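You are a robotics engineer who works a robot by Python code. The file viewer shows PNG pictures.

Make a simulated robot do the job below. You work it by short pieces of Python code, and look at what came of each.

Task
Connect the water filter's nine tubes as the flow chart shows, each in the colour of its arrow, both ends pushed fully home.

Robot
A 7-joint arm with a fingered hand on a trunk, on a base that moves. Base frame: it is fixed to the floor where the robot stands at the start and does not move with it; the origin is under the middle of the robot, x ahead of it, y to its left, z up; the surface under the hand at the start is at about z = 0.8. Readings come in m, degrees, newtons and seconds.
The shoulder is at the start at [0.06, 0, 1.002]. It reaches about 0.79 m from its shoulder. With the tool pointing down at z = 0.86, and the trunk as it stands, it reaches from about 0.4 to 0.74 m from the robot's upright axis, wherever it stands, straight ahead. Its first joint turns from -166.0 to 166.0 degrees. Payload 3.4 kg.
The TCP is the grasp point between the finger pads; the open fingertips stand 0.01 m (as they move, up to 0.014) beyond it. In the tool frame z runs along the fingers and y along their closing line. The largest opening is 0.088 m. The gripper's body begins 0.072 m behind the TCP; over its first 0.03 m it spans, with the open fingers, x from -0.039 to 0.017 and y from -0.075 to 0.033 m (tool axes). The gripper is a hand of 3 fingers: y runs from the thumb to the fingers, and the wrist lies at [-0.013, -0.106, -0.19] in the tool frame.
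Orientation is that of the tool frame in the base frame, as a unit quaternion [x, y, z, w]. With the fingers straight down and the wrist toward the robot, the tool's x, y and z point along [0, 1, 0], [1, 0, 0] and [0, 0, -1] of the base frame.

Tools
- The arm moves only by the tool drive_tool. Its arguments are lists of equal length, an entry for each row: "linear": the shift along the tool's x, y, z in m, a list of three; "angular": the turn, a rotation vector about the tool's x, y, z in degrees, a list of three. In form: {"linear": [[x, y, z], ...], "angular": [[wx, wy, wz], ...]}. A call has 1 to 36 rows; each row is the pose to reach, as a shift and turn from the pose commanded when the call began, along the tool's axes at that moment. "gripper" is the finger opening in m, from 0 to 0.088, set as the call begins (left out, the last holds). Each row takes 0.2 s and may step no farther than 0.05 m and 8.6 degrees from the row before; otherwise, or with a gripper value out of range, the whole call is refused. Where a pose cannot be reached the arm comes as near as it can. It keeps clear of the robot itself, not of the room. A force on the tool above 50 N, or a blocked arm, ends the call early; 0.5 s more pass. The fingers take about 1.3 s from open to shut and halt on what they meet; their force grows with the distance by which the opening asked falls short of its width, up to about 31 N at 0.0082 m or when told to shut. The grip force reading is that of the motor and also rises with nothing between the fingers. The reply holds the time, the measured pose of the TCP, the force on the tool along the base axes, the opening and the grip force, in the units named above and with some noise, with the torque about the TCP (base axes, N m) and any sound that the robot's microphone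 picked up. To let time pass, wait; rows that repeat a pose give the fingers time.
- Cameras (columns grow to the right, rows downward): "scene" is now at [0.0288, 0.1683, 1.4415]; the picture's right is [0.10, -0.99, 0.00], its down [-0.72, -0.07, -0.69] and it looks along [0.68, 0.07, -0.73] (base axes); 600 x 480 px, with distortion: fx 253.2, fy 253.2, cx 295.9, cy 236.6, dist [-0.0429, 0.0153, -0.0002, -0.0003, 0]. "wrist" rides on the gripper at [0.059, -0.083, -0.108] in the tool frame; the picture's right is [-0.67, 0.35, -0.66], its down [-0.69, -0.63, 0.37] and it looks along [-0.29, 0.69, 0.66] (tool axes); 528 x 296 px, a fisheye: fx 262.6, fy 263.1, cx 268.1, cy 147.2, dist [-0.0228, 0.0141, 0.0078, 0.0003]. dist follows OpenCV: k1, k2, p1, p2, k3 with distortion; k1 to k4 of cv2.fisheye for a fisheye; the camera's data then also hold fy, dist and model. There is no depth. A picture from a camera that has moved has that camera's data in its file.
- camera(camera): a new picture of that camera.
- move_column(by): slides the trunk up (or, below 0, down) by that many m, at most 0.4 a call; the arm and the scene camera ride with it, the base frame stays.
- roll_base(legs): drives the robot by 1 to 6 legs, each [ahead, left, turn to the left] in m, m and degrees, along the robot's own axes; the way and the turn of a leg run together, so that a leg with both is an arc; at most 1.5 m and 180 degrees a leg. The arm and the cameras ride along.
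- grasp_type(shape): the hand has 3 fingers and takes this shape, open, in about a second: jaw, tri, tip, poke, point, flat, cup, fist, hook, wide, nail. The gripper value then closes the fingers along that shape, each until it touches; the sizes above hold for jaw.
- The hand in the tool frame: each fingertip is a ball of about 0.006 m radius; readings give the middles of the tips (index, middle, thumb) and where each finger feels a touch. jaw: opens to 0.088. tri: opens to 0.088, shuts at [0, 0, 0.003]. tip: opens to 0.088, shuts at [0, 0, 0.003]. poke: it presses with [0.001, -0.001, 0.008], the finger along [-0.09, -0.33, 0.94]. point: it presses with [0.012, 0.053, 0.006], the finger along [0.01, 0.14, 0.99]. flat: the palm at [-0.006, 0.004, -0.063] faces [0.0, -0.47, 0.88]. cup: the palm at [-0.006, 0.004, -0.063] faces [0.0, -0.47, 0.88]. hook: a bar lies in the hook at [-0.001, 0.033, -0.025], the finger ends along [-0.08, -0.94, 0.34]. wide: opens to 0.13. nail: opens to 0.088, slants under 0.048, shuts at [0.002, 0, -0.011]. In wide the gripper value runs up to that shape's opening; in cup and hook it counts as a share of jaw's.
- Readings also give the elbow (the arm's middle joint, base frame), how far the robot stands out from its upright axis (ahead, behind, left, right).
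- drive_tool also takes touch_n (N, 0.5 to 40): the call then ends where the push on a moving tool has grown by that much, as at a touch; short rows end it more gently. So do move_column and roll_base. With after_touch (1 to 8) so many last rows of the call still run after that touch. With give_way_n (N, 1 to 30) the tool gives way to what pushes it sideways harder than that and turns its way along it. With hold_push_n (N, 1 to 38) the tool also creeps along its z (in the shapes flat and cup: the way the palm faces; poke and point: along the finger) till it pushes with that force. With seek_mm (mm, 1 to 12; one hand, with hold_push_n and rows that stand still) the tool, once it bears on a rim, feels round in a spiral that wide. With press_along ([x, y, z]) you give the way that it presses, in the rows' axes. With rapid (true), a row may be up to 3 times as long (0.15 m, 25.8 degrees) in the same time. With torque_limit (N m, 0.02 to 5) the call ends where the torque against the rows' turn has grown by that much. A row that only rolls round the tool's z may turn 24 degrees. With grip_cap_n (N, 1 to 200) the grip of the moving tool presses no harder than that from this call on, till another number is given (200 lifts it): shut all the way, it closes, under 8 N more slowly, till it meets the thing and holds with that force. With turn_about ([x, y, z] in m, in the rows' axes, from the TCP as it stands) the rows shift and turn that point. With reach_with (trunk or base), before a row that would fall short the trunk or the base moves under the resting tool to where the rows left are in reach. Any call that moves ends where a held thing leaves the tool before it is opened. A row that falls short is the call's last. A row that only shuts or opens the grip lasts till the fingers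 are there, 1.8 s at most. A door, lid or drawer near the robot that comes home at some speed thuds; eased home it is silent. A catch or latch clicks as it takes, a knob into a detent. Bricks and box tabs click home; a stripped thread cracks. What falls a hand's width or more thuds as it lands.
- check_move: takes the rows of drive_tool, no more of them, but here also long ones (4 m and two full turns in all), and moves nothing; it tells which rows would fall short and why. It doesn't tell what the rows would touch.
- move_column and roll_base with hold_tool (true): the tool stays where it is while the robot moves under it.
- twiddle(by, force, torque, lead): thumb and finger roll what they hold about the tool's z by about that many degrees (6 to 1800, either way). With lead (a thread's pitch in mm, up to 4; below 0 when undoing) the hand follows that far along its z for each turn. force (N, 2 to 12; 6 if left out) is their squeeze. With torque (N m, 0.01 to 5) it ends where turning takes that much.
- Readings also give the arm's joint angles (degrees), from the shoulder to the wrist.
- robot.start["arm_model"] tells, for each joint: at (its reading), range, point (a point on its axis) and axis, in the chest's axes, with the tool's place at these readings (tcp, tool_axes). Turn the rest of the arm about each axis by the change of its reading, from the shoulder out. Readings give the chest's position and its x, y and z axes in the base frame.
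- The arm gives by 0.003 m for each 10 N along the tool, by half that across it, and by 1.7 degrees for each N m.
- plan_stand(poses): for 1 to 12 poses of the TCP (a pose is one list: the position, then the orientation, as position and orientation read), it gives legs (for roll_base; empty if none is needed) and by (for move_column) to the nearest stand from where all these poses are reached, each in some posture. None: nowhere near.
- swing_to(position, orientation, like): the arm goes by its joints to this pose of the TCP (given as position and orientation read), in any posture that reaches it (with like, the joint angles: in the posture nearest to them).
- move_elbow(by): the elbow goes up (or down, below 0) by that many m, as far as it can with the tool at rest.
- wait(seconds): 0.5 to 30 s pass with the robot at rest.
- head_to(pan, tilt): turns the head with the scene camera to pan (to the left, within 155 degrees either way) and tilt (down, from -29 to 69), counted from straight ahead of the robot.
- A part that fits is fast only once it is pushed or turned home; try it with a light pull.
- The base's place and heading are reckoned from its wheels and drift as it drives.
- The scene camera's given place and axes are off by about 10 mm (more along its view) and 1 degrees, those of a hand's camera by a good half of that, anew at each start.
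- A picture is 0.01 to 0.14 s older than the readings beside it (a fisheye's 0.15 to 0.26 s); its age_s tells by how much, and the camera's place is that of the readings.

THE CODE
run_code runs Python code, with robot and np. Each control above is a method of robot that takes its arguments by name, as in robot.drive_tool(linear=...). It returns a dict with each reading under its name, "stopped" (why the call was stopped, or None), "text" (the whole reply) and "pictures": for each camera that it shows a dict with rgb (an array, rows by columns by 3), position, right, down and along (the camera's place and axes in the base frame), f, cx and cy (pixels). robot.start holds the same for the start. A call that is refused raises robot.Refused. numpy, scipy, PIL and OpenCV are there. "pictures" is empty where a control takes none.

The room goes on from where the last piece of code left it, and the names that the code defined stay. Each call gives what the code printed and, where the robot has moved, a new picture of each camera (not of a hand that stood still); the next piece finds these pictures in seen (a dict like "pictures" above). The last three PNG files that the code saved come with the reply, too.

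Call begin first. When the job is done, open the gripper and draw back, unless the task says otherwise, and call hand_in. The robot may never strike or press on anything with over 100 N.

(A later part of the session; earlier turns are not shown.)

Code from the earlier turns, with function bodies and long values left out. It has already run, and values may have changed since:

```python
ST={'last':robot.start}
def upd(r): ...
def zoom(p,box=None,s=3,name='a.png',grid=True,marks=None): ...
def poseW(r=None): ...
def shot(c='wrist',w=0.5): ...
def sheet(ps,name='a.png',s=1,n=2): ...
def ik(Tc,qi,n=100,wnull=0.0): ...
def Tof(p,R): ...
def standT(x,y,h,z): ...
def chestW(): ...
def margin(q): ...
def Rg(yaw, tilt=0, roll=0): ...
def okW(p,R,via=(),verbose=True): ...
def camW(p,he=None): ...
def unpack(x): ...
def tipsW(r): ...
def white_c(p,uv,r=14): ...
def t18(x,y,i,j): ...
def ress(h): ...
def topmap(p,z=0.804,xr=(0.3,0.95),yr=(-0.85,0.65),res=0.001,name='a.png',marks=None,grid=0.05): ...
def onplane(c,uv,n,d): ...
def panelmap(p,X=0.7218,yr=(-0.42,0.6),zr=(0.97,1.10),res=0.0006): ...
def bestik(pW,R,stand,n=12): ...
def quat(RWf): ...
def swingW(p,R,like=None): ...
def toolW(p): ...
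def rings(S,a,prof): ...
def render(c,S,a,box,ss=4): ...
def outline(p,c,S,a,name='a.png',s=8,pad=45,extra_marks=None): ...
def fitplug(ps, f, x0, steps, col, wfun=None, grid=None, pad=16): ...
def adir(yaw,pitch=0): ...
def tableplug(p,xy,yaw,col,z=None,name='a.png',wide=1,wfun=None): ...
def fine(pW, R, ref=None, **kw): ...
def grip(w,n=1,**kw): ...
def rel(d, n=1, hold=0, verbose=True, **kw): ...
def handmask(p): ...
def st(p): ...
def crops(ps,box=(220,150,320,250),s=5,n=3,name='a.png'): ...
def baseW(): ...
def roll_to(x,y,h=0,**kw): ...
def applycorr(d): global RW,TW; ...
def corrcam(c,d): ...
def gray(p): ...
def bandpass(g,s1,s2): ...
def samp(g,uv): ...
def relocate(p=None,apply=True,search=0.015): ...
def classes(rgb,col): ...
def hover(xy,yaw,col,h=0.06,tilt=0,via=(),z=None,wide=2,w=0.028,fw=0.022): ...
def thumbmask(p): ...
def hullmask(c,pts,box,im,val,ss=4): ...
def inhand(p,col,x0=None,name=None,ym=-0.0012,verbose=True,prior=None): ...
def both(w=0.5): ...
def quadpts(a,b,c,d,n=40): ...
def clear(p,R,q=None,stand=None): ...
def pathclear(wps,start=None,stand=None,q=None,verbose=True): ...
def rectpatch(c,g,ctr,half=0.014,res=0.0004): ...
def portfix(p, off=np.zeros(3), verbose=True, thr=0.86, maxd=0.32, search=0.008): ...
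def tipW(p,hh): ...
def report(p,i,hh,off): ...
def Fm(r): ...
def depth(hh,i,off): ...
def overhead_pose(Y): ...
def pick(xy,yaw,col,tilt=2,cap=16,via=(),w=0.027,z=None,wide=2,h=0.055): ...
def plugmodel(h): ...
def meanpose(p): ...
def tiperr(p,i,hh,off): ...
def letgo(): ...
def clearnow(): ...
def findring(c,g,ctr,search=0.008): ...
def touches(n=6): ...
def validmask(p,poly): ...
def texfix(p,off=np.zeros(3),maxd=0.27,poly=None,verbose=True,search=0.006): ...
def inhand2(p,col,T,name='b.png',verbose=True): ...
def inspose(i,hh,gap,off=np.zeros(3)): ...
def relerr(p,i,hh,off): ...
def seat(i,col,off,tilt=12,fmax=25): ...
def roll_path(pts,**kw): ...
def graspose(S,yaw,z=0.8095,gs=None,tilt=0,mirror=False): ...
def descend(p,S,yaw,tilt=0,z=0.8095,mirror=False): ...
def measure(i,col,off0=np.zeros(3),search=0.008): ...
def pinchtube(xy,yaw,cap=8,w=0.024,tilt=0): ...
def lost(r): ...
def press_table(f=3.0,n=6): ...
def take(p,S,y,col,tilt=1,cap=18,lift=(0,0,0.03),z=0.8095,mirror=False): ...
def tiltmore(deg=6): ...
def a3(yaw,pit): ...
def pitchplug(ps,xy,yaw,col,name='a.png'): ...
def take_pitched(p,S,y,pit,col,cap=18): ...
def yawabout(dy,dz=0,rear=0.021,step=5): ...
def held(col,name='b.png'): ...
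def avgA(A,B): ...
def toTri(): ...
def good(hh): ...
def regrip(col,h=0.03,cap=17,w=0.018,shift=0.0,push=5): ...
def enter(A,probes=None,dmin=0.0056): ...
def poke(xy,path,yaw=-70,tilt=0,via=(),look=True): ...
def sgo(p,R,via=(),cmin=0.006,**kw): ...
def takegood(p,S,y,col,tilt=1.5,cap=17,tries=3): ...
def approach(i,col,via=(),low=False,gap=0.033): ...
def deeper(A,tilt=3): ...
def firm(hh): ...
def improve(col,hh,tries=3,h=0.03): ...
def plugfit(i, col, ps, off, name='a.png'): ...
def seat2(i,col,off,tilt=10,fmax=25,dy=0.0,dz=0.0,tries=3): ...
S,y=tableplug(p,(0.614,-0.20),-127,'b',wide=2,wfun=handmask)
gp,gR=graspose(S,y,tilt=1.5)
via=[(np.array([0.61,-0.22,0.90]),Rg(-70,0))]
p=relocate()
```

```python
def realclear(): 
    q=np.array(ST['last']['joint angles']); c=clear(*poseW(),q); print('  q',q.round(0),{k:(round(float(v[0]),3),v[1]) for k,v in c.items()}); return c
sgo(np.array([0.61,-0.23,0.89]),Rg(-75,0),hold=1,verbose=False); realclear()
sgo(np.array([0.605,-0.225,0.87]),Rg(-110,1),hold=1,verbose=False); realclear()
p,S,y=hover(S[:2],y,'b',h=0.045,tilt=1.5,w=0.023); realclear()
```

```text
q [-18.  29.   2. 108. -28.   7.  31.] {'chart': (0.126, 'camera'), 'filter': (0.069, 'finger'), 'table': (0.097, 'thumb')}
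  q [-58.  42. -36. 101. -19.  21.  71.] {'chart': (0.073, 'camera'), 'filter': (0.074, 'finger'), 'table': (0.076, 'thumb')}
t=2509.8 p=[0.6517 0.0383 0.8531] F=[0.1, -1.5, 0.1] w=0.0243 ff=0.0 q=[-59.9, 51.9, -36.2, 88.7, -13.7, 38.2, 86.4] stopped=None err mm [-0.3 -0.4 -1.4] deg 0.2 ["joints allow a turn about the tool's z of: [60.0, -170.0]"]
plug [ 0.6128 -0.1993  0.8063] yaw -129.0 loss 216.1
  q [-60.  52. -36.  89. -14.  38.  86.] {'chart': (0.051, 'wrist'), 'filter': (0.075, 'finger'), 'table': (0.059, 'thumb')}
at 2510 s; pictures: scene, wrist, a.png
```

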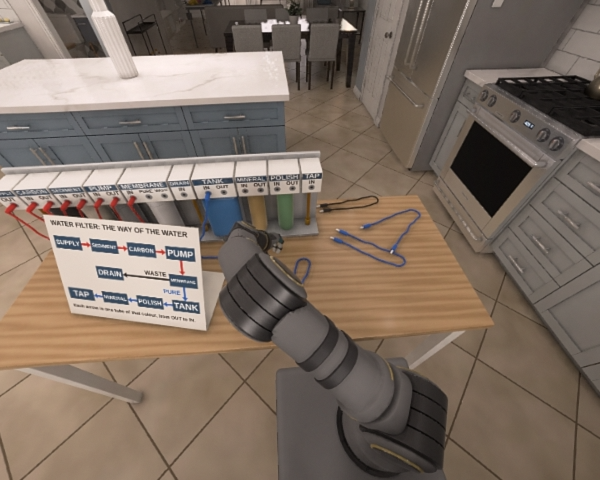

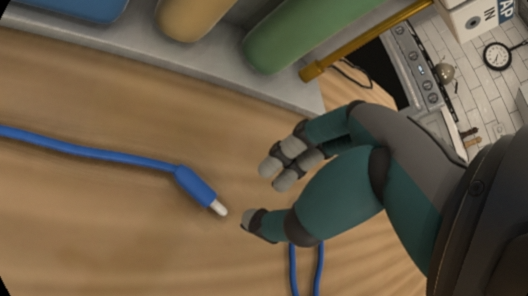

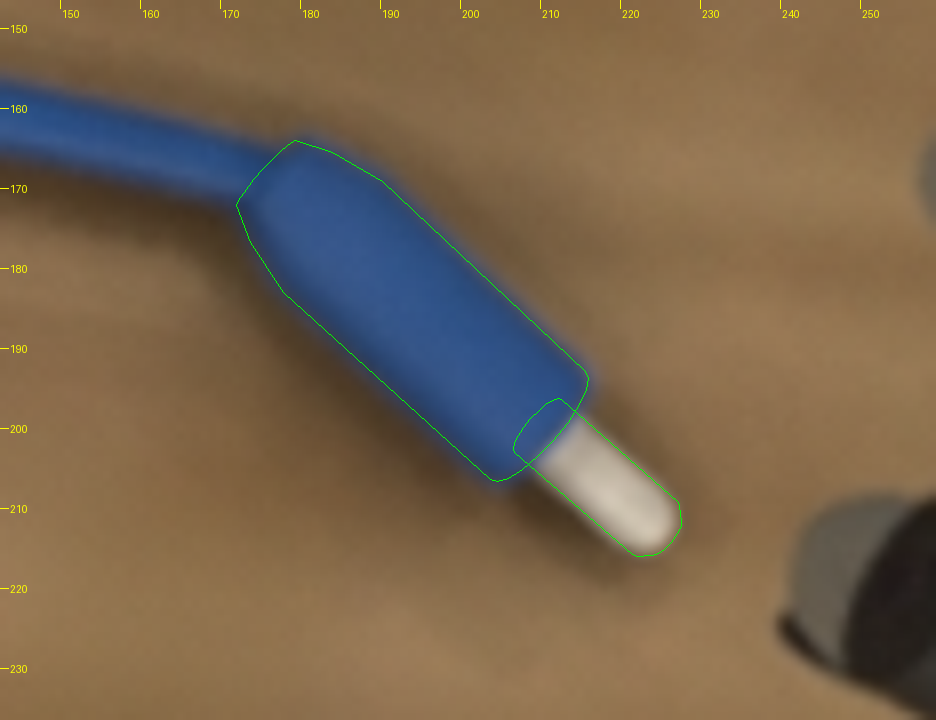

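```python
hh=take(p,S,y,'b',tilt=1.5,cap=17)
hh=improve('b',hh); realclear()
```

```text
{'chart': (0.039, 'wrist'), 'filter': (0.062, 'finger'), 'table': (0.015, 'thumb')}
  lateral err [ 0.4 -0.5] h 0.0138
t=2513.5 W=[ 0.6201 -0.1909  0.8101] F=[-0.2 -0.  -0.7] w=0.0244 ff=0.0 ["stopped in row 6: the force on the tool changed by as much as was asked; the commanded pose now lies on the row's line, as far along as the tool got"]
  on table z 0.8097 Fz 3.0 [None, None, [0.0034, -0.0215, 0.0098]]
  t=2519.3 w=0.0060 ff=17.1 ti
  in hand: shoulder -12.9 z 3.9 pitch 2.1 kink -62 | touch y -1.5 z 3.1 yaw 3.6 pitch 6.0 tip [-28.8  -3.3   4.5] loss 8
  GRIP DOUBTFUL
  on table z 0.8100 Fz 3.0 [[0.0104, 0.0134, 0.0088], None, [0.0027, -0.0154, 0.0098]]
  closed w 0.0111 [[0.007, 0.0105, 0.0024], [-0.0065, 0.0113, 0.0026], [0.0003, -0.0098, 0.0029]]
  t=2532.6 w=0.0109 ff=16.6 ti
  in hand: shoulder -7.4 z 3.0 pitch -5.0 kink -33 | touch y 0.1 z 2.2 yaw 1.0 pitch -10.2 tip [-23.3  -0.3   0.5] loss 8
  GRIP DOUBTFUL
  on table z 0.8108 Fz 3.1 [[0.0111, 0.0152, 0.01], None, [0.0023, -0.0175, 0.0099]]
  closed w 0.009 [[0.0082, 0.0096, 0.0034], [-0.006, 0.0097, 0.0029], [-0.0002, -0.0111, 0.0018]]
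  t=2544.0 w=0.0090 ff=17.3 ti
  in hand: shoulder -10.9 z 2.3 pitch -4.0 kink -57 | touch y -1.7 z 2.8 yaw 2.1 pitch 1.5 tip [-26.8  -2.7   1.1] loss 7
  GRIP DOUBTFUL
  on table z 0.8098 Fz 2.4 [[0.0108, 0.0151, 0.0096], None, [0.0031, -0.0179, 0.0101]]
  closed w 0.0072 [[0.008, 0.0097, 0.0036], [-0.0066, 0.0107, 0.0033], [0.0002, -0.0105, 0.0022]]
  t=2555.3 w=0.0069 ff=16.9 ti
  in hand: shoulder -12.2 z 4.0 pitch 0.4 kink -58 | touch y -0.3 z 3.2 yaw -2.6 pitch -3.1 tip [-28.1   1.    3.3] loss 9
  q [-58.  58. -34.  79. -12.  41.  86.] {'chart': (0.032, 'wrist'), 'filter': (0.059, 'finger'), 'table': (0.042, 'thumb')}
at 2555 s; pictures: scene, wrist, b.png
```

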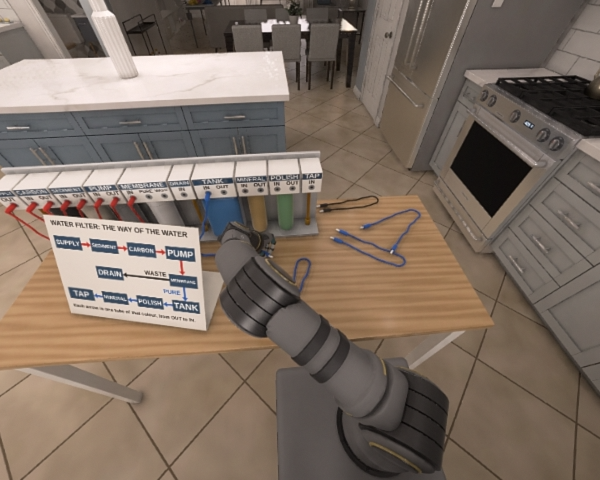

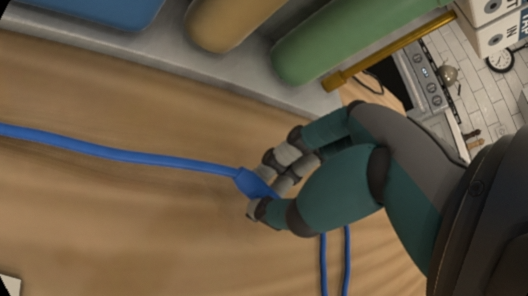

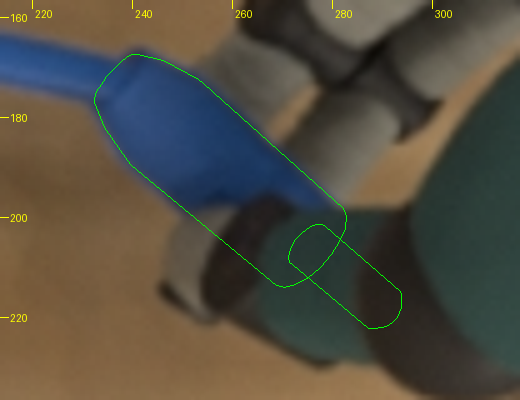

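```python
sgo(poseW()[0]+[-0.01,-0.005,0.0],poseW()[1],verbose=False)
yawabout(55); realclear()
yawabout(50); realclear()
hh=held('b'); print(poseW()[0],ST['last']['width'])
```

```text
q [-28.  43.  -6.  97. -32.   4.  40.] {'chart': (0.102, 'camera'), 'filter': (0.047, 'finger'), 'table': (0.044, 'thumb')}
  q [ 23.  72.  60.  78. -43.  33. -36.] {'chart': (0.186, 'camera'), 'filter': (0.045, 'palm'), 'table': (0.044, 'thumb')}
  t=2563.8 w=0.0064 ff=16.7 ti
  in hand: shoulder -11.5 z 4.7 pitch -1.3 kink 11 | touch y -0.1 z 3.3 yaw 2.0 pitch -12.4 tip [-27.5  -1.1   2.8] loss 8
[ 0.6444 -0.1864  0.838 ] 0.0064
at 2565 s; pictures: scene, wrist, b.png
```

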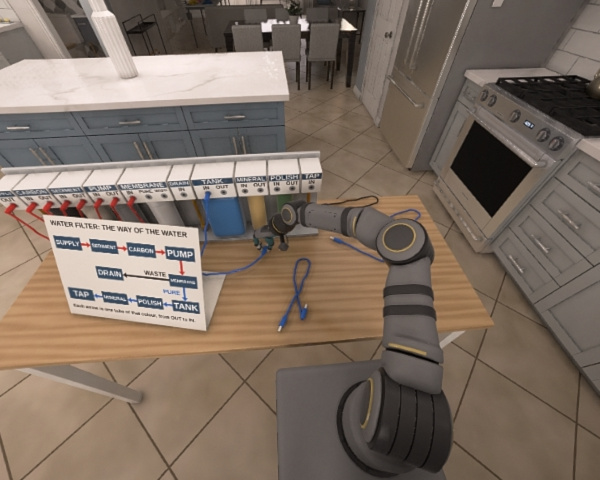

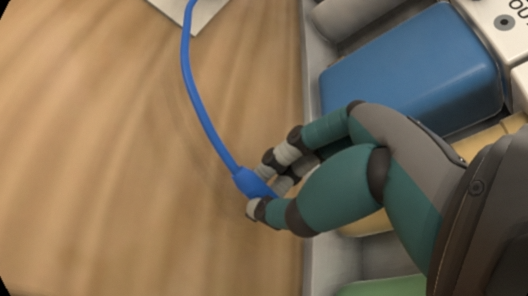

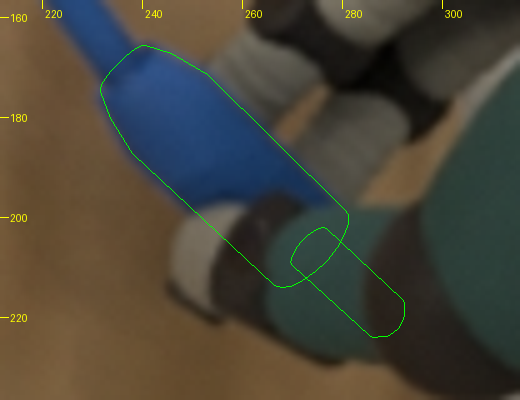

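```python
def putdown(h=0.03,w=0.022,up=0.04):
    rel([0,0,-h+0.004],3,verbose=False); rel([0,0,-0.008],5,touch_n=2.5,verbose=False)
    upd(robot.drive_tool(linear=[[0,0,0]]*3,angular=[[0,0,0]]*3,gripper=w))
    rel([0,0,up],3,verbose=False)
putdown(0.028)
p=shot(w=1.0)
topmap(p,z=0.804,xr=(0.52,0.72),yr=(-0.26,0.04),res=0.0003,name='a.png',grid=0.02)
```

```text
at 2575 s; pictures: scene, wrist, a.png
```

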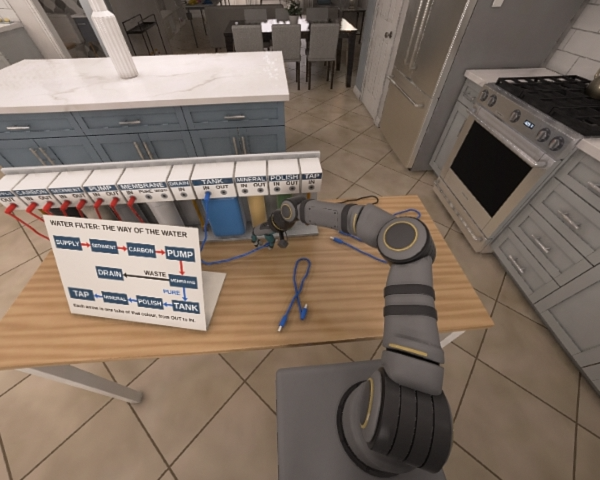

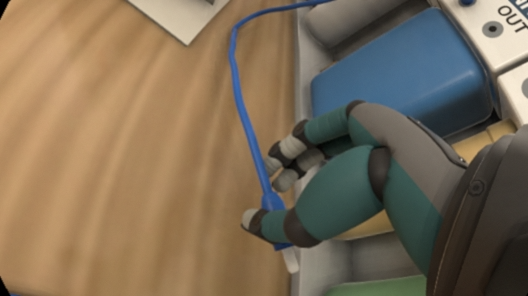

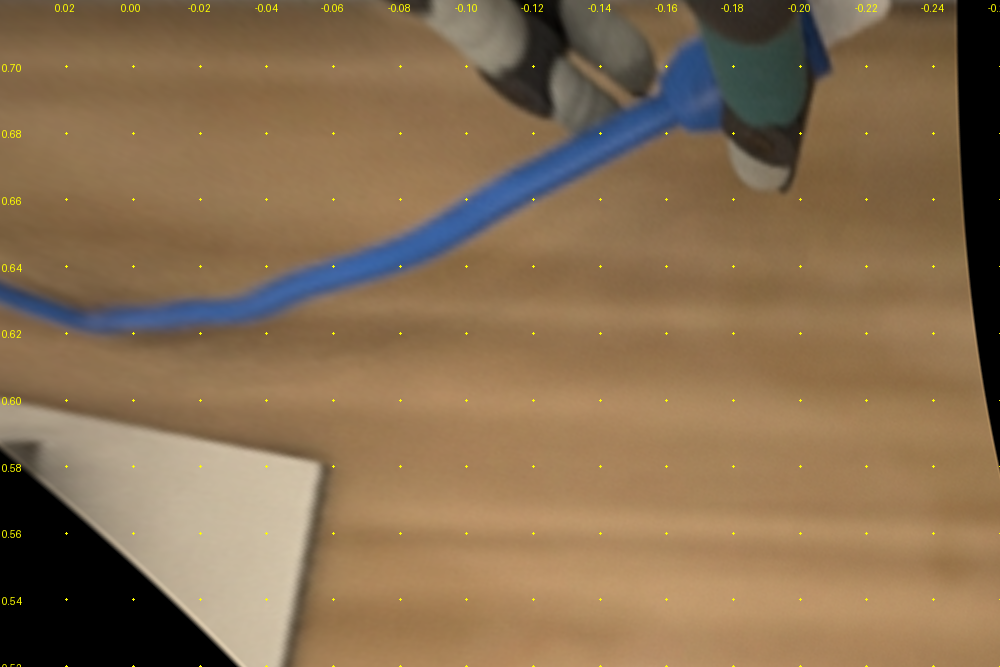

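```python
print(poseW()[0],ST['last'].get('touch'))
rel([0,0,-0.034],4,touch_n=2.5)
upd(robot.drive_tool(linear=[[0,0,0]]*4,angular=[[0,0,0]]*4,gripper=0.05))
p=shot(); zoom(p,(180,120,380,296),s=4,name='b.png')
rel([0,0,0.04],4,verbose=False)
p=shot(w=1.0)
topmap(p,z=0.804,xr=(0.52,0.72),yr=(-0.26,0.04),res=0.0003,name='a.png',grid=0.02)
```

```text
[ 0.6458 -0.1847  0.85  ] None
t=2577.0 W=[ 0.6462 -0.1853  0.817 ] F=[ 0.2  0.5 -0.1] w=0.0247 ff=0.1 []
at 2581 s; pictures: scene, wrist, b.png, a.png
```

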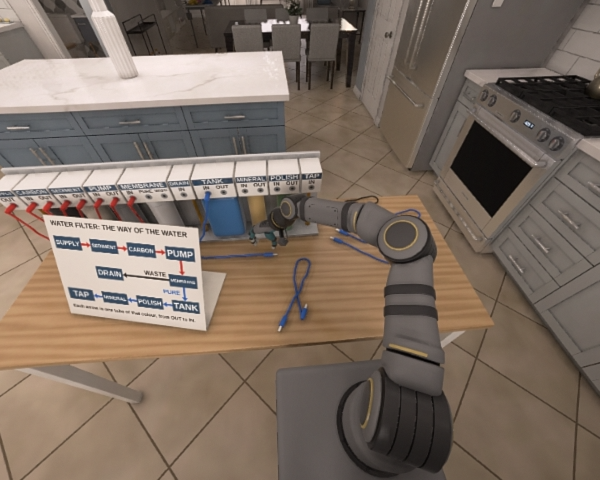

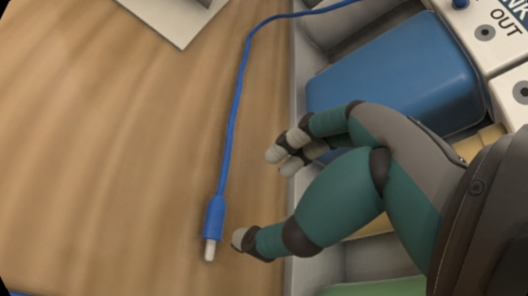

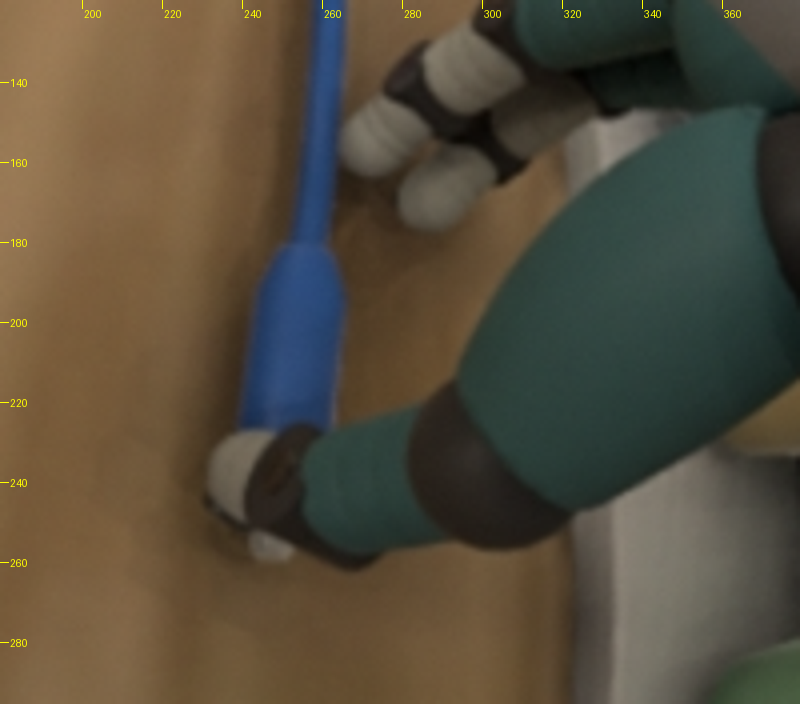

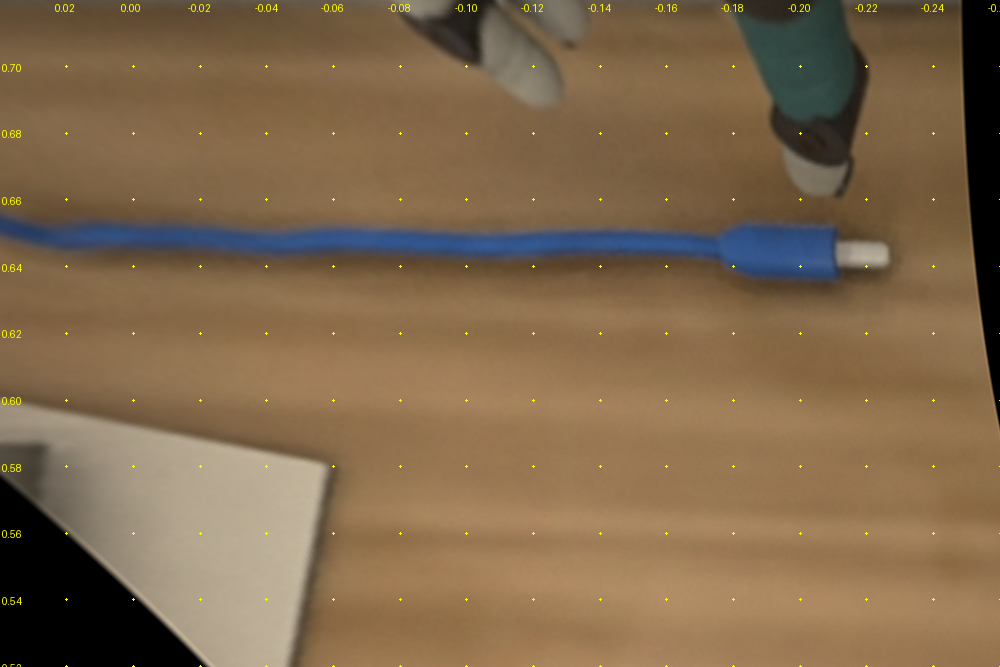

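```python
pa=poke((0.665,-0.157),[(0.59,-0.157)],yaw=-20,tilt=5)
```

```text
clear {'chart': (np.float64(0.146), 'palm', [0.59, -0.16, 0.81]), 'filter': (np.float64(0.03), 'palm', [0.67, -0.16, 0.81]), 'table': (np.float64(0.014), 'thumb', [0.59, -0.16, 0.81])} ik err 0.000 margin 39 [ 19.  65.  52.  93. -47.  18. -28.]
t=2587.1 W=[ 0.6635 -0.1588  0.8109] F=[-0.4 -0.6  0. ] w=0.0000 ff=0.0 ["stopped in row 6: the force on the tool changed by as much as was asked; the commanded pose now lies on the row's line, as far along as the tool got"]
at 2594 s; pictures: scene, wrist, b.png, a.png
```

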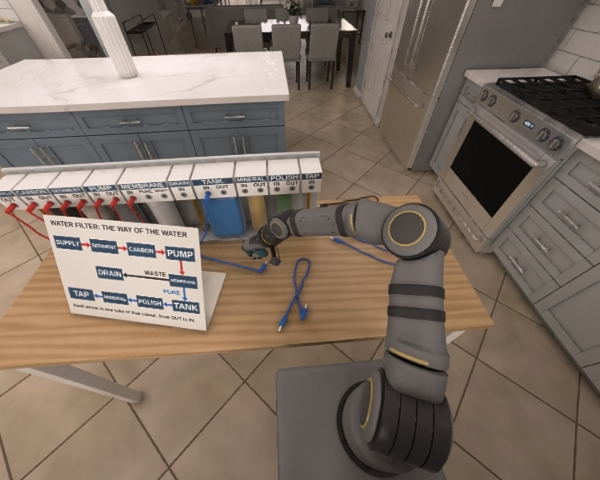

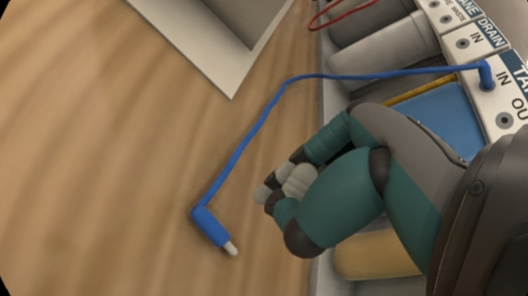

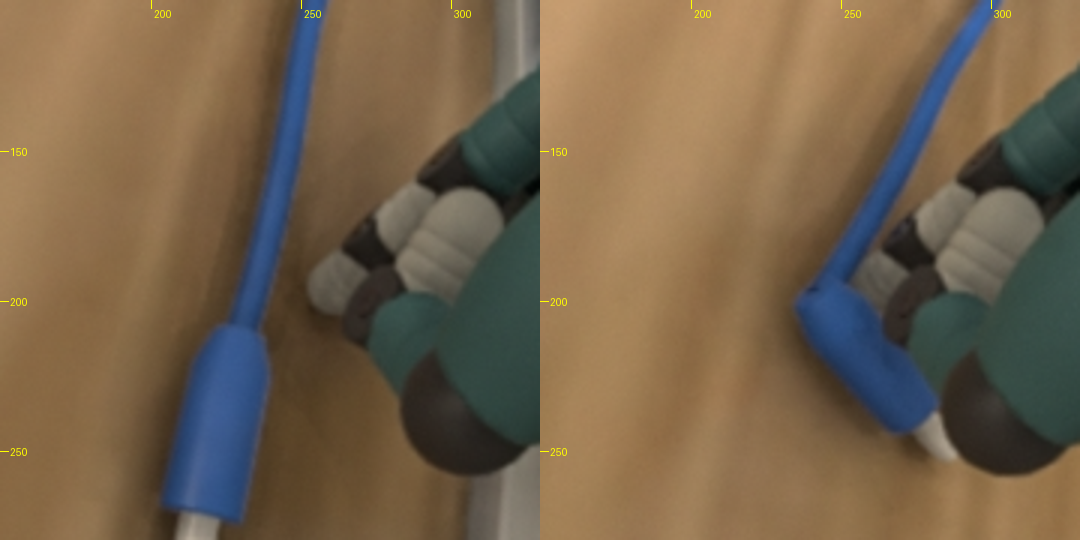

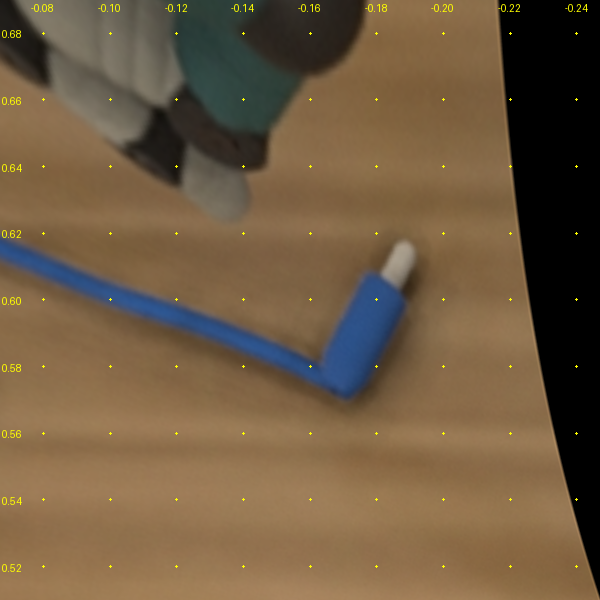

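```python
upd(robot.grasp_type(shape='tri'))
p,S,y=hover((0.603,-0.183),-27,'b',h=0.045,tilt=1.5,w=0.023)
hh=take(p,S,y,'b',tilt=1.5,cap=17)
hh=improve('b',hh); realclear()
```

```text
t=2596.4 p=[0.6516 0.0605 0.8546] F=[0.4, -0.3, 0.2] w=0.0272 ff=7.2 q=[24.8, 61.8, 56.3, 90.6, -38.5, 25.2, -30.1] stopped=None err mm [2.3 0.1 0.1] deg 0.3 ["joints allow a turn about the tool's z of: [160.0, -70.0]"]
plug [ 0.6017 -0.1826  0.8063] yaw -26.8 loss 261.5
{'chart': (0.163, 'finger'), 'filter': (0.099, 'palm'), 'table': (0.015, 'thumb')}
  lateral err [0.3 0.6] h 0.0118
t=2600.3 W=[ 0.5912 -0.1767  0.8118] F=[-0.4 -0.1 -1.1] w=0.0225 ff=0.1 ["stopped in row 6: the force on the tool changed by as much as was asked; the commanded pose now lies on the row's line, as far along as the tool got"]
  on table z 0.8113 Fz 2.9 [None, [-0.0058, 0.0159, 0.0096], [0.0034, -0.0217, 0.0105]]
  t=2606.4 w=0.0052 ff=16.9 ti
  in hand: shoulder -11.7 z 3.5 pitch 1.6 kink 75 | touch y -1.4 z 2.9 yaw 4.0 pitch -3.9 tip [-27.6  -3.3   3.3] loss 16
  GRIP DOUBTFUL
  on table z 0.8111 Fz 4.4 [None, None, [0.003, -0.0181, 0.0104]]
  closed w 0.0067 [[0.0071, 0.0101, 0.0024], [-0.0085, 0.0089, 0.0031], [-0.0001, -0.012, 0.0027]]
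  t=2620.1 w=0.0064 ff=17.2 ti
  in hand: shoulder -10.2 z 3.4 pitch 3.5 kink 73 | touch y -1.3 z 3.2 yaw -0.9 pitch -4.3 tip [-26.1  -0.9   3.9] loss 13
  GRIP DOUBTFUL
  on table z 0.8098 Fz 3.3 [None, None, [0.0031, -0.018, 0.01]]
  closed w 0.0088 [[0.0067, 0.0113, 0.0028], [-0.0077, 0.0091, 0.0027], [-0.0001, -0.0109, 0.0027]]
  t=2631.7 w=0.0087 ff=17.2 ti
  in hand: shoulder -12.5 z 3.2 pitch -1.9 kink 77 | touch y -0.5 z 2.6 yaw 3.8 pitch 1.6 tip [-28.4  -2.4   2.1] loss 14
  grip good
  q [ 23.  58.  52.  97. -38.  18. -27.] {'chart': (0.149, 'finger'), 'filter': (0.102, 'palm'), 'table': (0.043, 'thumb')}
at 2632 s; pictures: scene, wrist, a.png, b.png
```

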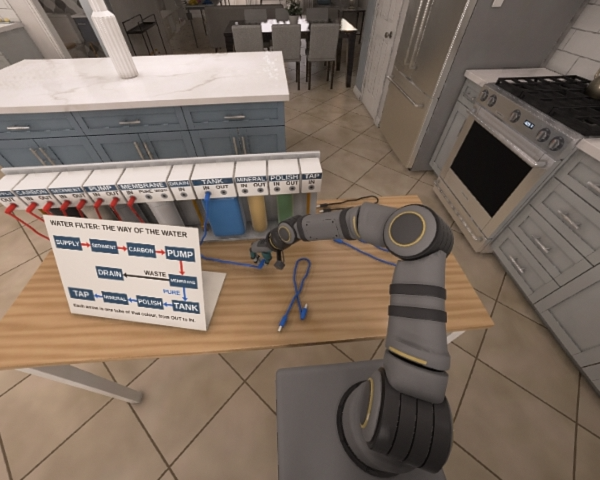

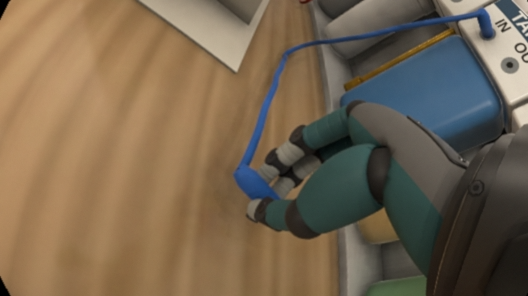

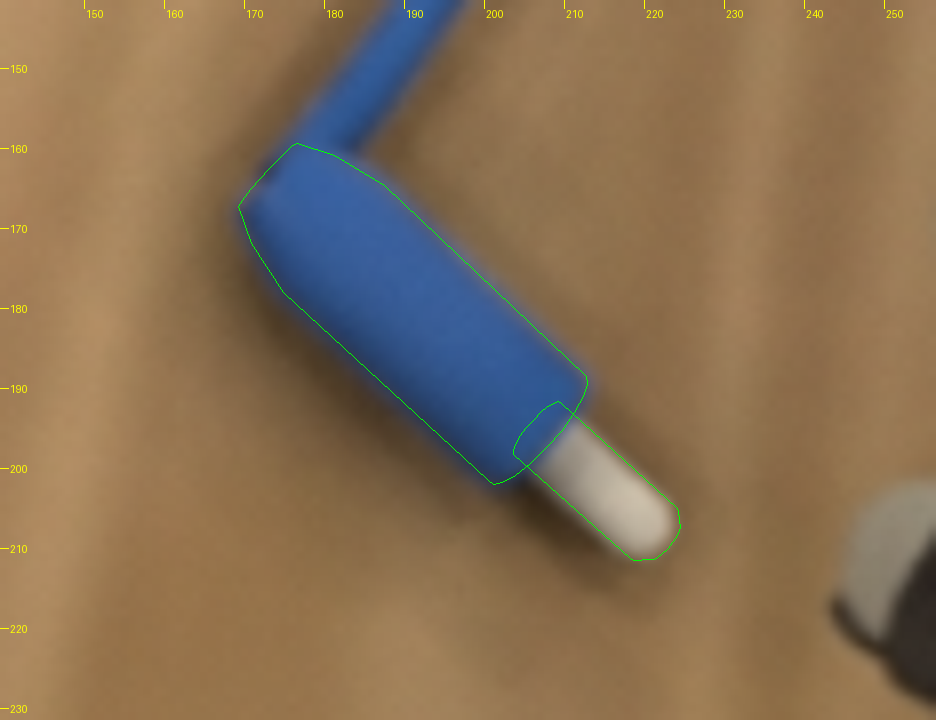

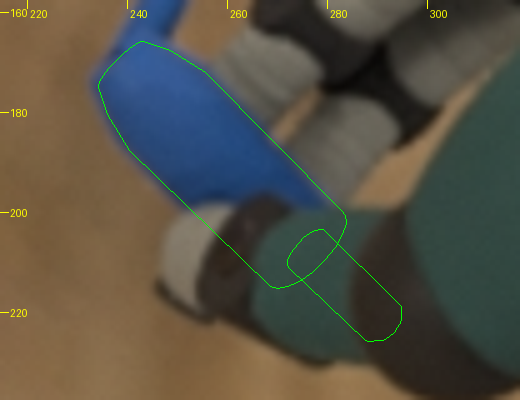

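```python
via=[(np.array([0.61,-0.175,0.90]),Rg(-20,1.5)),(np.array([0.63,-0.17,1.0]),Rg(-5,0))]
sgo(np.array([0.65,-0.15,1.088]),Rg(0,0),via=via,step=0.015,astep=5,hold=1)
hh=held('b')
r=roll_to(0.148,-0.34,0,hold_tool=True); realclear()
print(poseW()[0])
```

```text
NOT OK [ 0.65  -0.15   1.088] would fall short: row 4 (row 4: the arm is stretched; short by 0.006 m and 0.0 degrees; no clear posture reaches the last pose from here; it does with the base 0.1 m ahead and 0.0 to the left; it does with the tool turned by [14.0, -6.0, 0.0] degrees about the base axes; with reach_with the robot looks for a place from which the rows are in reach)
fingertips at the last pose, as now bent (base frame): [[0.659, 0.118, 1.085], [0.673, 0.122, 1.085], [0.673, 0.101, 1.086]]
Traceback (most recent call last):
  File "code264", line 2, in <module>
    sgo(np.array([0.65,-0.15,1.088]),Rg(0,0),via=via,step=0.015,astep=5,hold=1)
    ~~~^^^^^^^^^^^^^^^^^^^^^^^^^^^^^^^^^^^^^^^^^^^^^^^^^^^^^^^^^^^^^^^^^^^^^^^^
  File "code179", line 6, in sgo
    if not okW(p,R,via): raise RuntimeError('unreachable')
                         ^^^^^^^^^^^^^^^^^^^^^^^^^^^^^^^^^
RuntimeError: unreachable
at 2632 s; pictures: scene, wrist
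```

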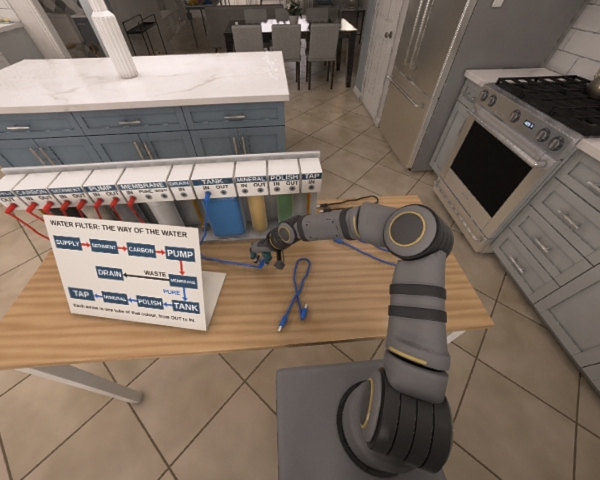

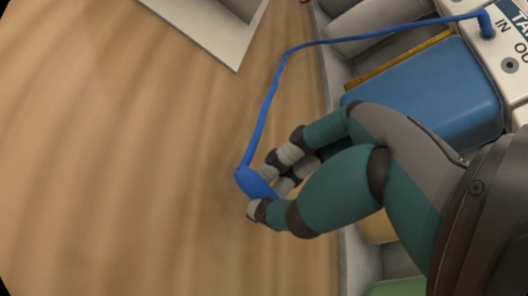

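```python
sgo(*via[1],via=via[:1],step=0.015,astep=5,hold=1)
r=roll_to(0.148,-0.34,0,hold_tool=True); realclear()
sgo(np.array([0.65,-0.15,1.088]),Rg(0,0),step=0.015,astep=5,hold=1)
hh=held('b')
print(poseW()[0])
```

```text
t=2634.6 p=[0.6582 0.0843 1.0006] F=[0.6, 0.3, 0.3] w=0.0087 ff=17.0 q=[19.9, 62.1, 71.8, 64.6, -28.3, 62.3, -53.6] stopped=None err mm [-0.7  0.8  0.6] deg 0.5 ['touch: [[0.0077, 0.0067, 0.0035], [-0.0069, 0.0064, 0.0036], [-0.0008, -0.007, 0.0017]]', "joints allow a turn about the tool's z of: [160.0, -20.0]"]
base [ 0.1469 -0.3382  0.1145] stopped None ['touch: [[0.0073, 0.0073, 0.004], [-0.0069, 0.0066, 0.0033], [-0.0014, -0.0076, 0.0019]]'] w 0.0087
  q [ 44.  55.  81.  93. -26.  55. -53.] {'chart': (0.105, 'finger'), 'filter': (0.059, 'palm'), 'table': (0.207, 'thumb')}
t=2639.3 p=[0.6718 0.1091 1.086 ] F=[0.6, 0.1, -1.0] w=0.0088 ff=17.2 q=[32.6, 52.9, 81.9, 71.1, -22.6, 72.8, -55.3] stopped=None err mm [ 1.8 -0.4 -2. ] deg 0.3 ['touch: [[0.0067, 0.0065, 0.0033], [-0.0068, 0.0051, 0.003], [-0.0008, -0.0067, 0.0015]]', "joints allow a turn about the tool's z of: [180.0, -40.0]"]
  t=2640.6 w=0.0088 ff=17.6 ti
  in hand: shoulder -12.2 z 2.9 pitch -7.8 kink -118 | touch y -0.8 z 2.8 yaw 6.0 pitch 0.8 tip [-28.   -3.7   0. ] loss 307
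[ 0.6517 -0.1509  1.0858]
at 2641 s; pictures: scene, wrist, b.png
```

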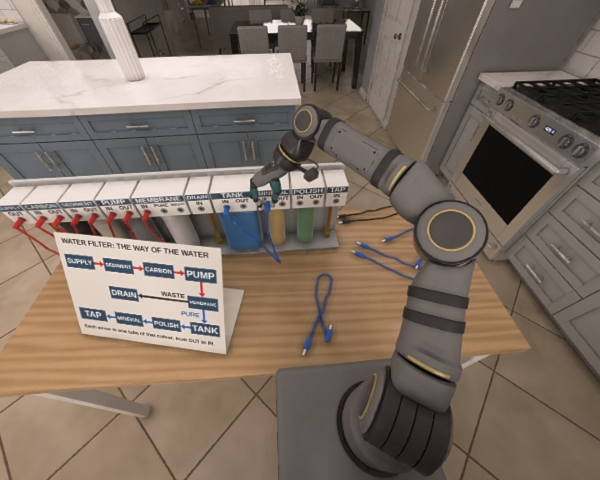

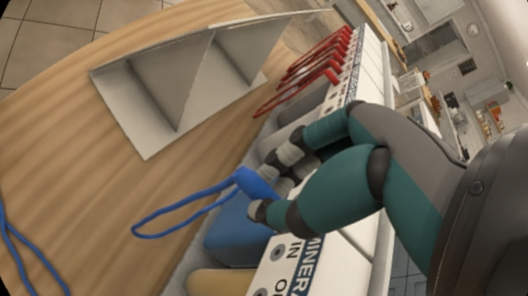

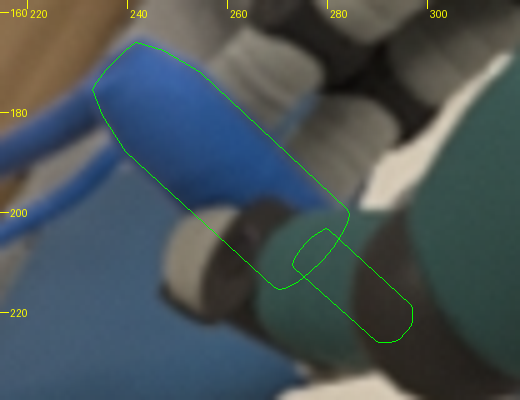

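```python
r=roll_to(0.15,-0.055,0,touch_n=8)
upd(robot.head_to(pan=5,tilt=45))
p=relocate(); print(poseW()[0]); realclear()
A=approach(8,'b')
print(A['off'],A['hh'],ST['last']['width'])
```

```text
base [ 0.1498 -0.0504 -0.3068] stopped None ['touch: [[0.0071, 0.007, 0.0037], [-0.007, 0.0063, 0.0029], [-0.0005, -0.0066, 0.0026]]'] w 0.008
relocate [ 0.0017 -0.0028 -0.1336] scores [0.06 0.16 0.86 0.98 0.98 0.83 0.3  0.92 0.93 0.91 0.91 0.95]
base [ 0.1518 -0.054  -0.4457]
[0.6575 0.1299 1.0872]
  q [ 33.  53.  82.  71. -23.  73. -55.] {'chart': (0.067, 'tip'), 'filter': (0.051, 'tip'), 'table': (0.266, 'upper')}
clear {'chart': (np.float64(0.057), 'finger', [0.66, 0.14, 1.03]), 'filter': (np.float64(0.043), 'palm', [0.66, 0.14, 1.03]), 'table': (np.float64(0.232), 'thumb', [0.66, 0.14, 1.03])} ik err 0.000 margin 41 [ 32.  57.  79.  77. -25.  65. -57.]
  texfix mm [ 2.7 -0.9 -1.1] n 2500 rms 0.37
  ring mm [ 2.7 -0.8 -1.1] 0.97
  in hand: shoulder -12.3 z 3.5 pitch -0.3 kink -108 | touch y -1.2 z 3.0 yaw 1.4 pitch 4.0 tip [-28.3  -1.9   3.3] loss 18
[ 0.0027 -0.0008 -0.0011] {'S': array([-0.0123, -0.0015,  0.0032]), 'a': array([-0.9997, -0.0242,  0.0064]), 'x': array([  -0.0123,    0.0035,   -0.3348, -108.1467]), 'loss': np.float64(18.446456909179688)} 0.0067
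at 2653 s; pictures: scene, wrist, b.png, a.png
```

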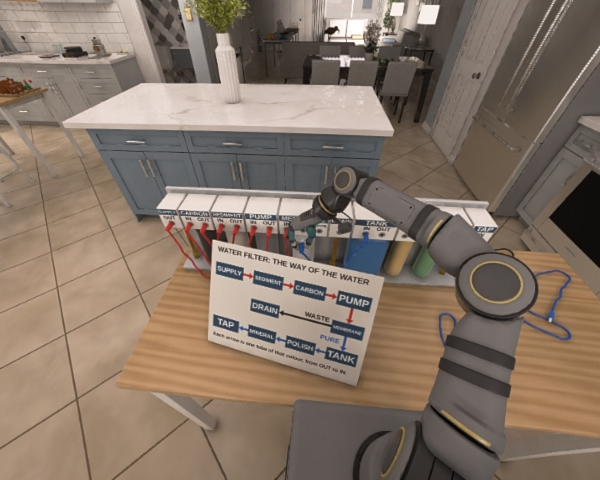

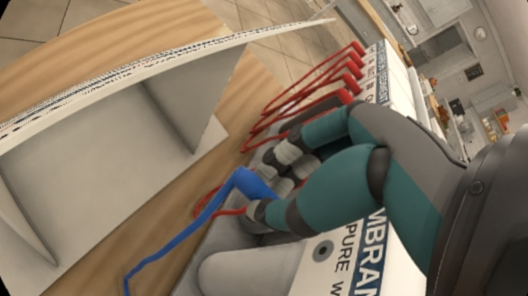

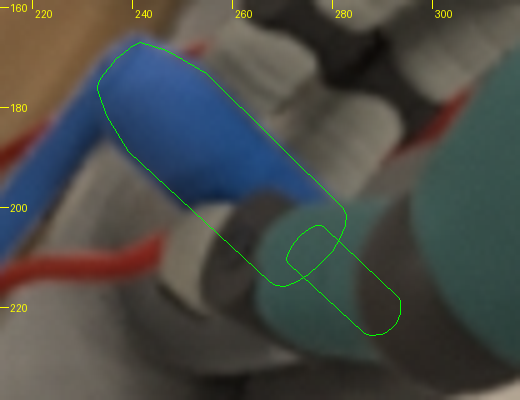

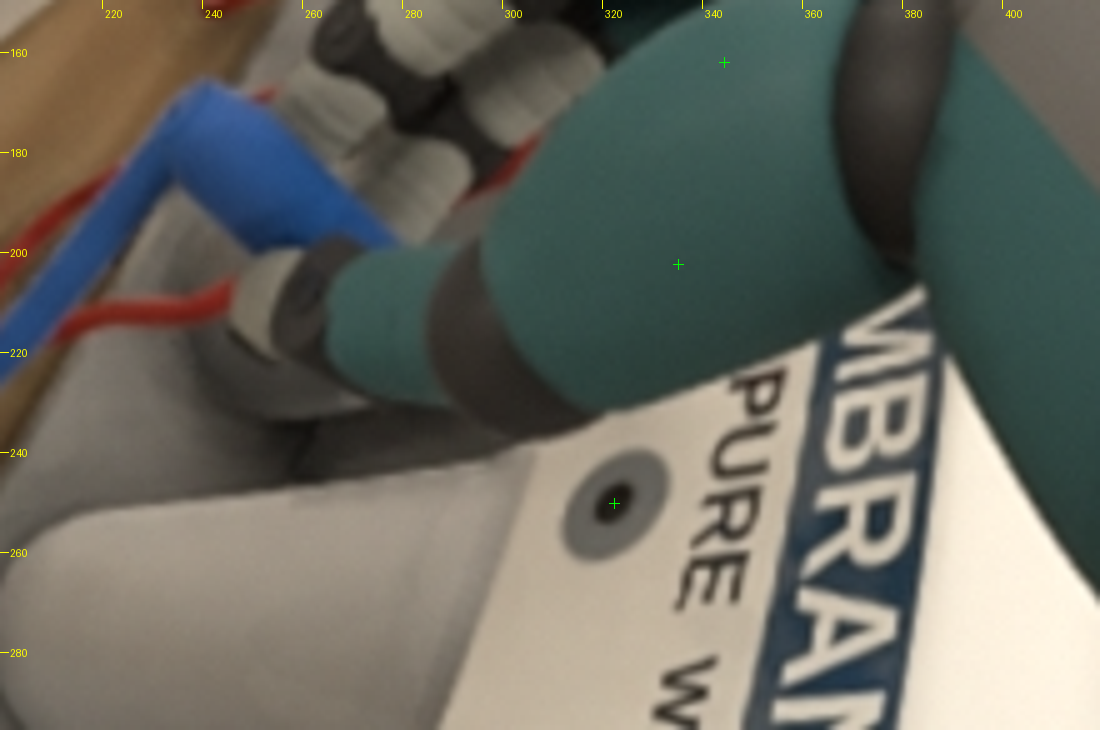

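```python
PR2=[np.array(x)/1000 for x in ([0,1.5],[0,-0.5],[0,3.3],[-2,1.5],[2,1.2],[0,-2.3],[-1.8,-0.7],[1.8,3.2],[-1.8,3.5],[1.8,-1])]
ok=enter(A,probes=PR2[:6]); print(ok)
```

```text
at gap [[-4.5, 0.3, -2.1], [-4.5, 0.9, -2.4]]
  probe [0.  1.5] tip-port [1.5 2.9 1.8] [-0.4 -1.  -0.4] touch w 0.0084
  probe [ 0.  -0.5] tip-port [ 1.8  3.8 -1.3] [-0.9  0.7 -0.1] touch w 0.0091
  probe [0.  3.3] tip-port [2.  4.  3.3] [-1.8  0.4 -0.1] touch w 0.0091
  probe [-2.   1.5] tip-port [6.2 0.6 2. ] [-0.5  1.1 -1.1] touch w 0.0090
    5.8 [-2.8  0.4 -0.2] ;    5.7 [-4.1  0.7  0.2] ;    9.5 [-3.8  1.3  0.1] ;    11.6 [-3.4  0.3  0.1] ;    11.7 [-5.9 -0.8  0.2] ;    12.4 [-8.2 -0.   0.1] ;
  final tip-port [12.6  1.8  0.7] w 0.0074
True
at 2677 s; pictures: scene, wrist, c.png
```

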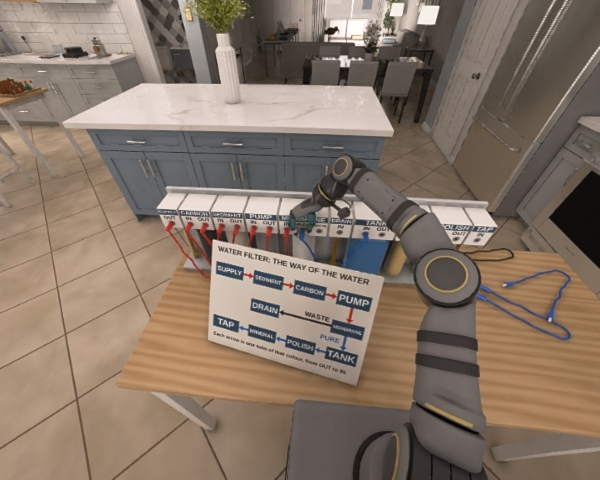

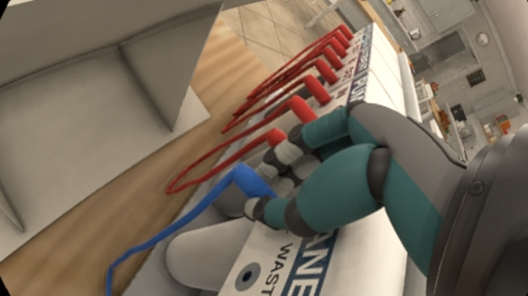

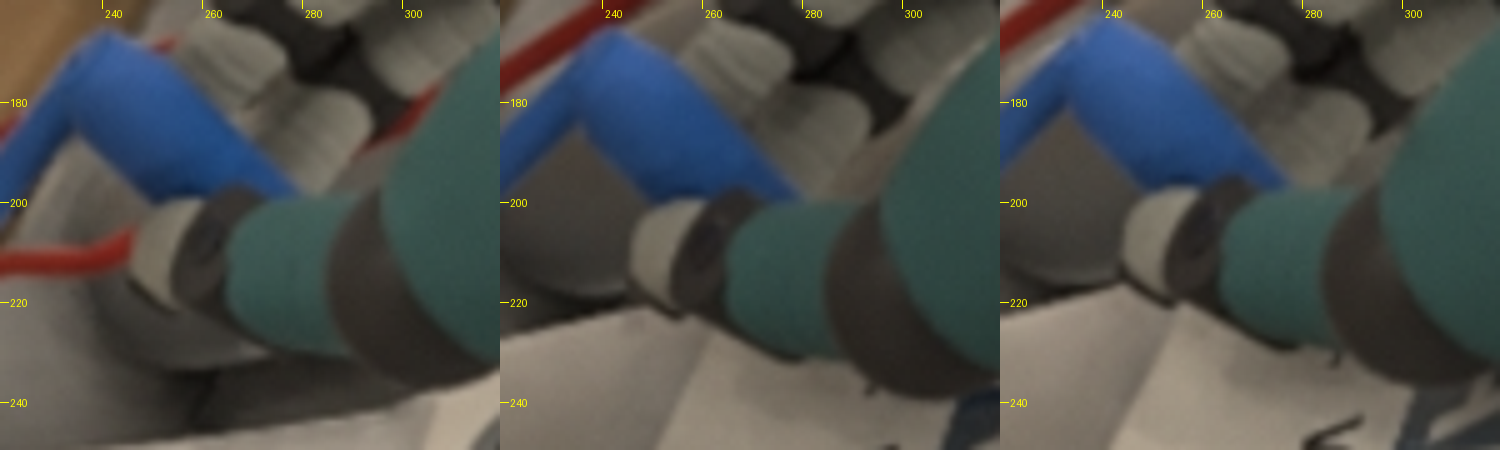

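```python
letgo()
p=shot(); zoom(p,(150,150,330,296),s=5,name='a.png')
res=seat2(8,'b',A['off']+[0,0,0.0005],dy=0.001)
```

```text
tips [[2.0, 1.6, 3.4], [-4.0, -3.9, 2.9]]
  texfix mm [ 3.3 -0.4 -1.4] n 1914 rms 0.31
  to axis [ -1.7   4.6 -17.6]
  contact at [-53.5   3.7   3.1] touch
-0.3:4/-1/1  -0.2:5/-1/0  0.6:8/-1/0  1.3:11/-1/-1  1.4:12/-1/-0  1.9:14/-2/-1  2.4:14/-1/-0  2.8:17/-2/-1  3.3:19/-2/-1  3.4:20/-2/-1  7.5:14/-1/0 ['heard: snap'] 7.6:15/-2/-0  7.8:17/-1/1  7.8:22/-4/2  7.9:24/-3/1  8.1:26/-3/1  
  F [-25.6  -3.1   1.5] SNAP
at 2726 s; pictures: scene, wrist, a.png, c.png
```

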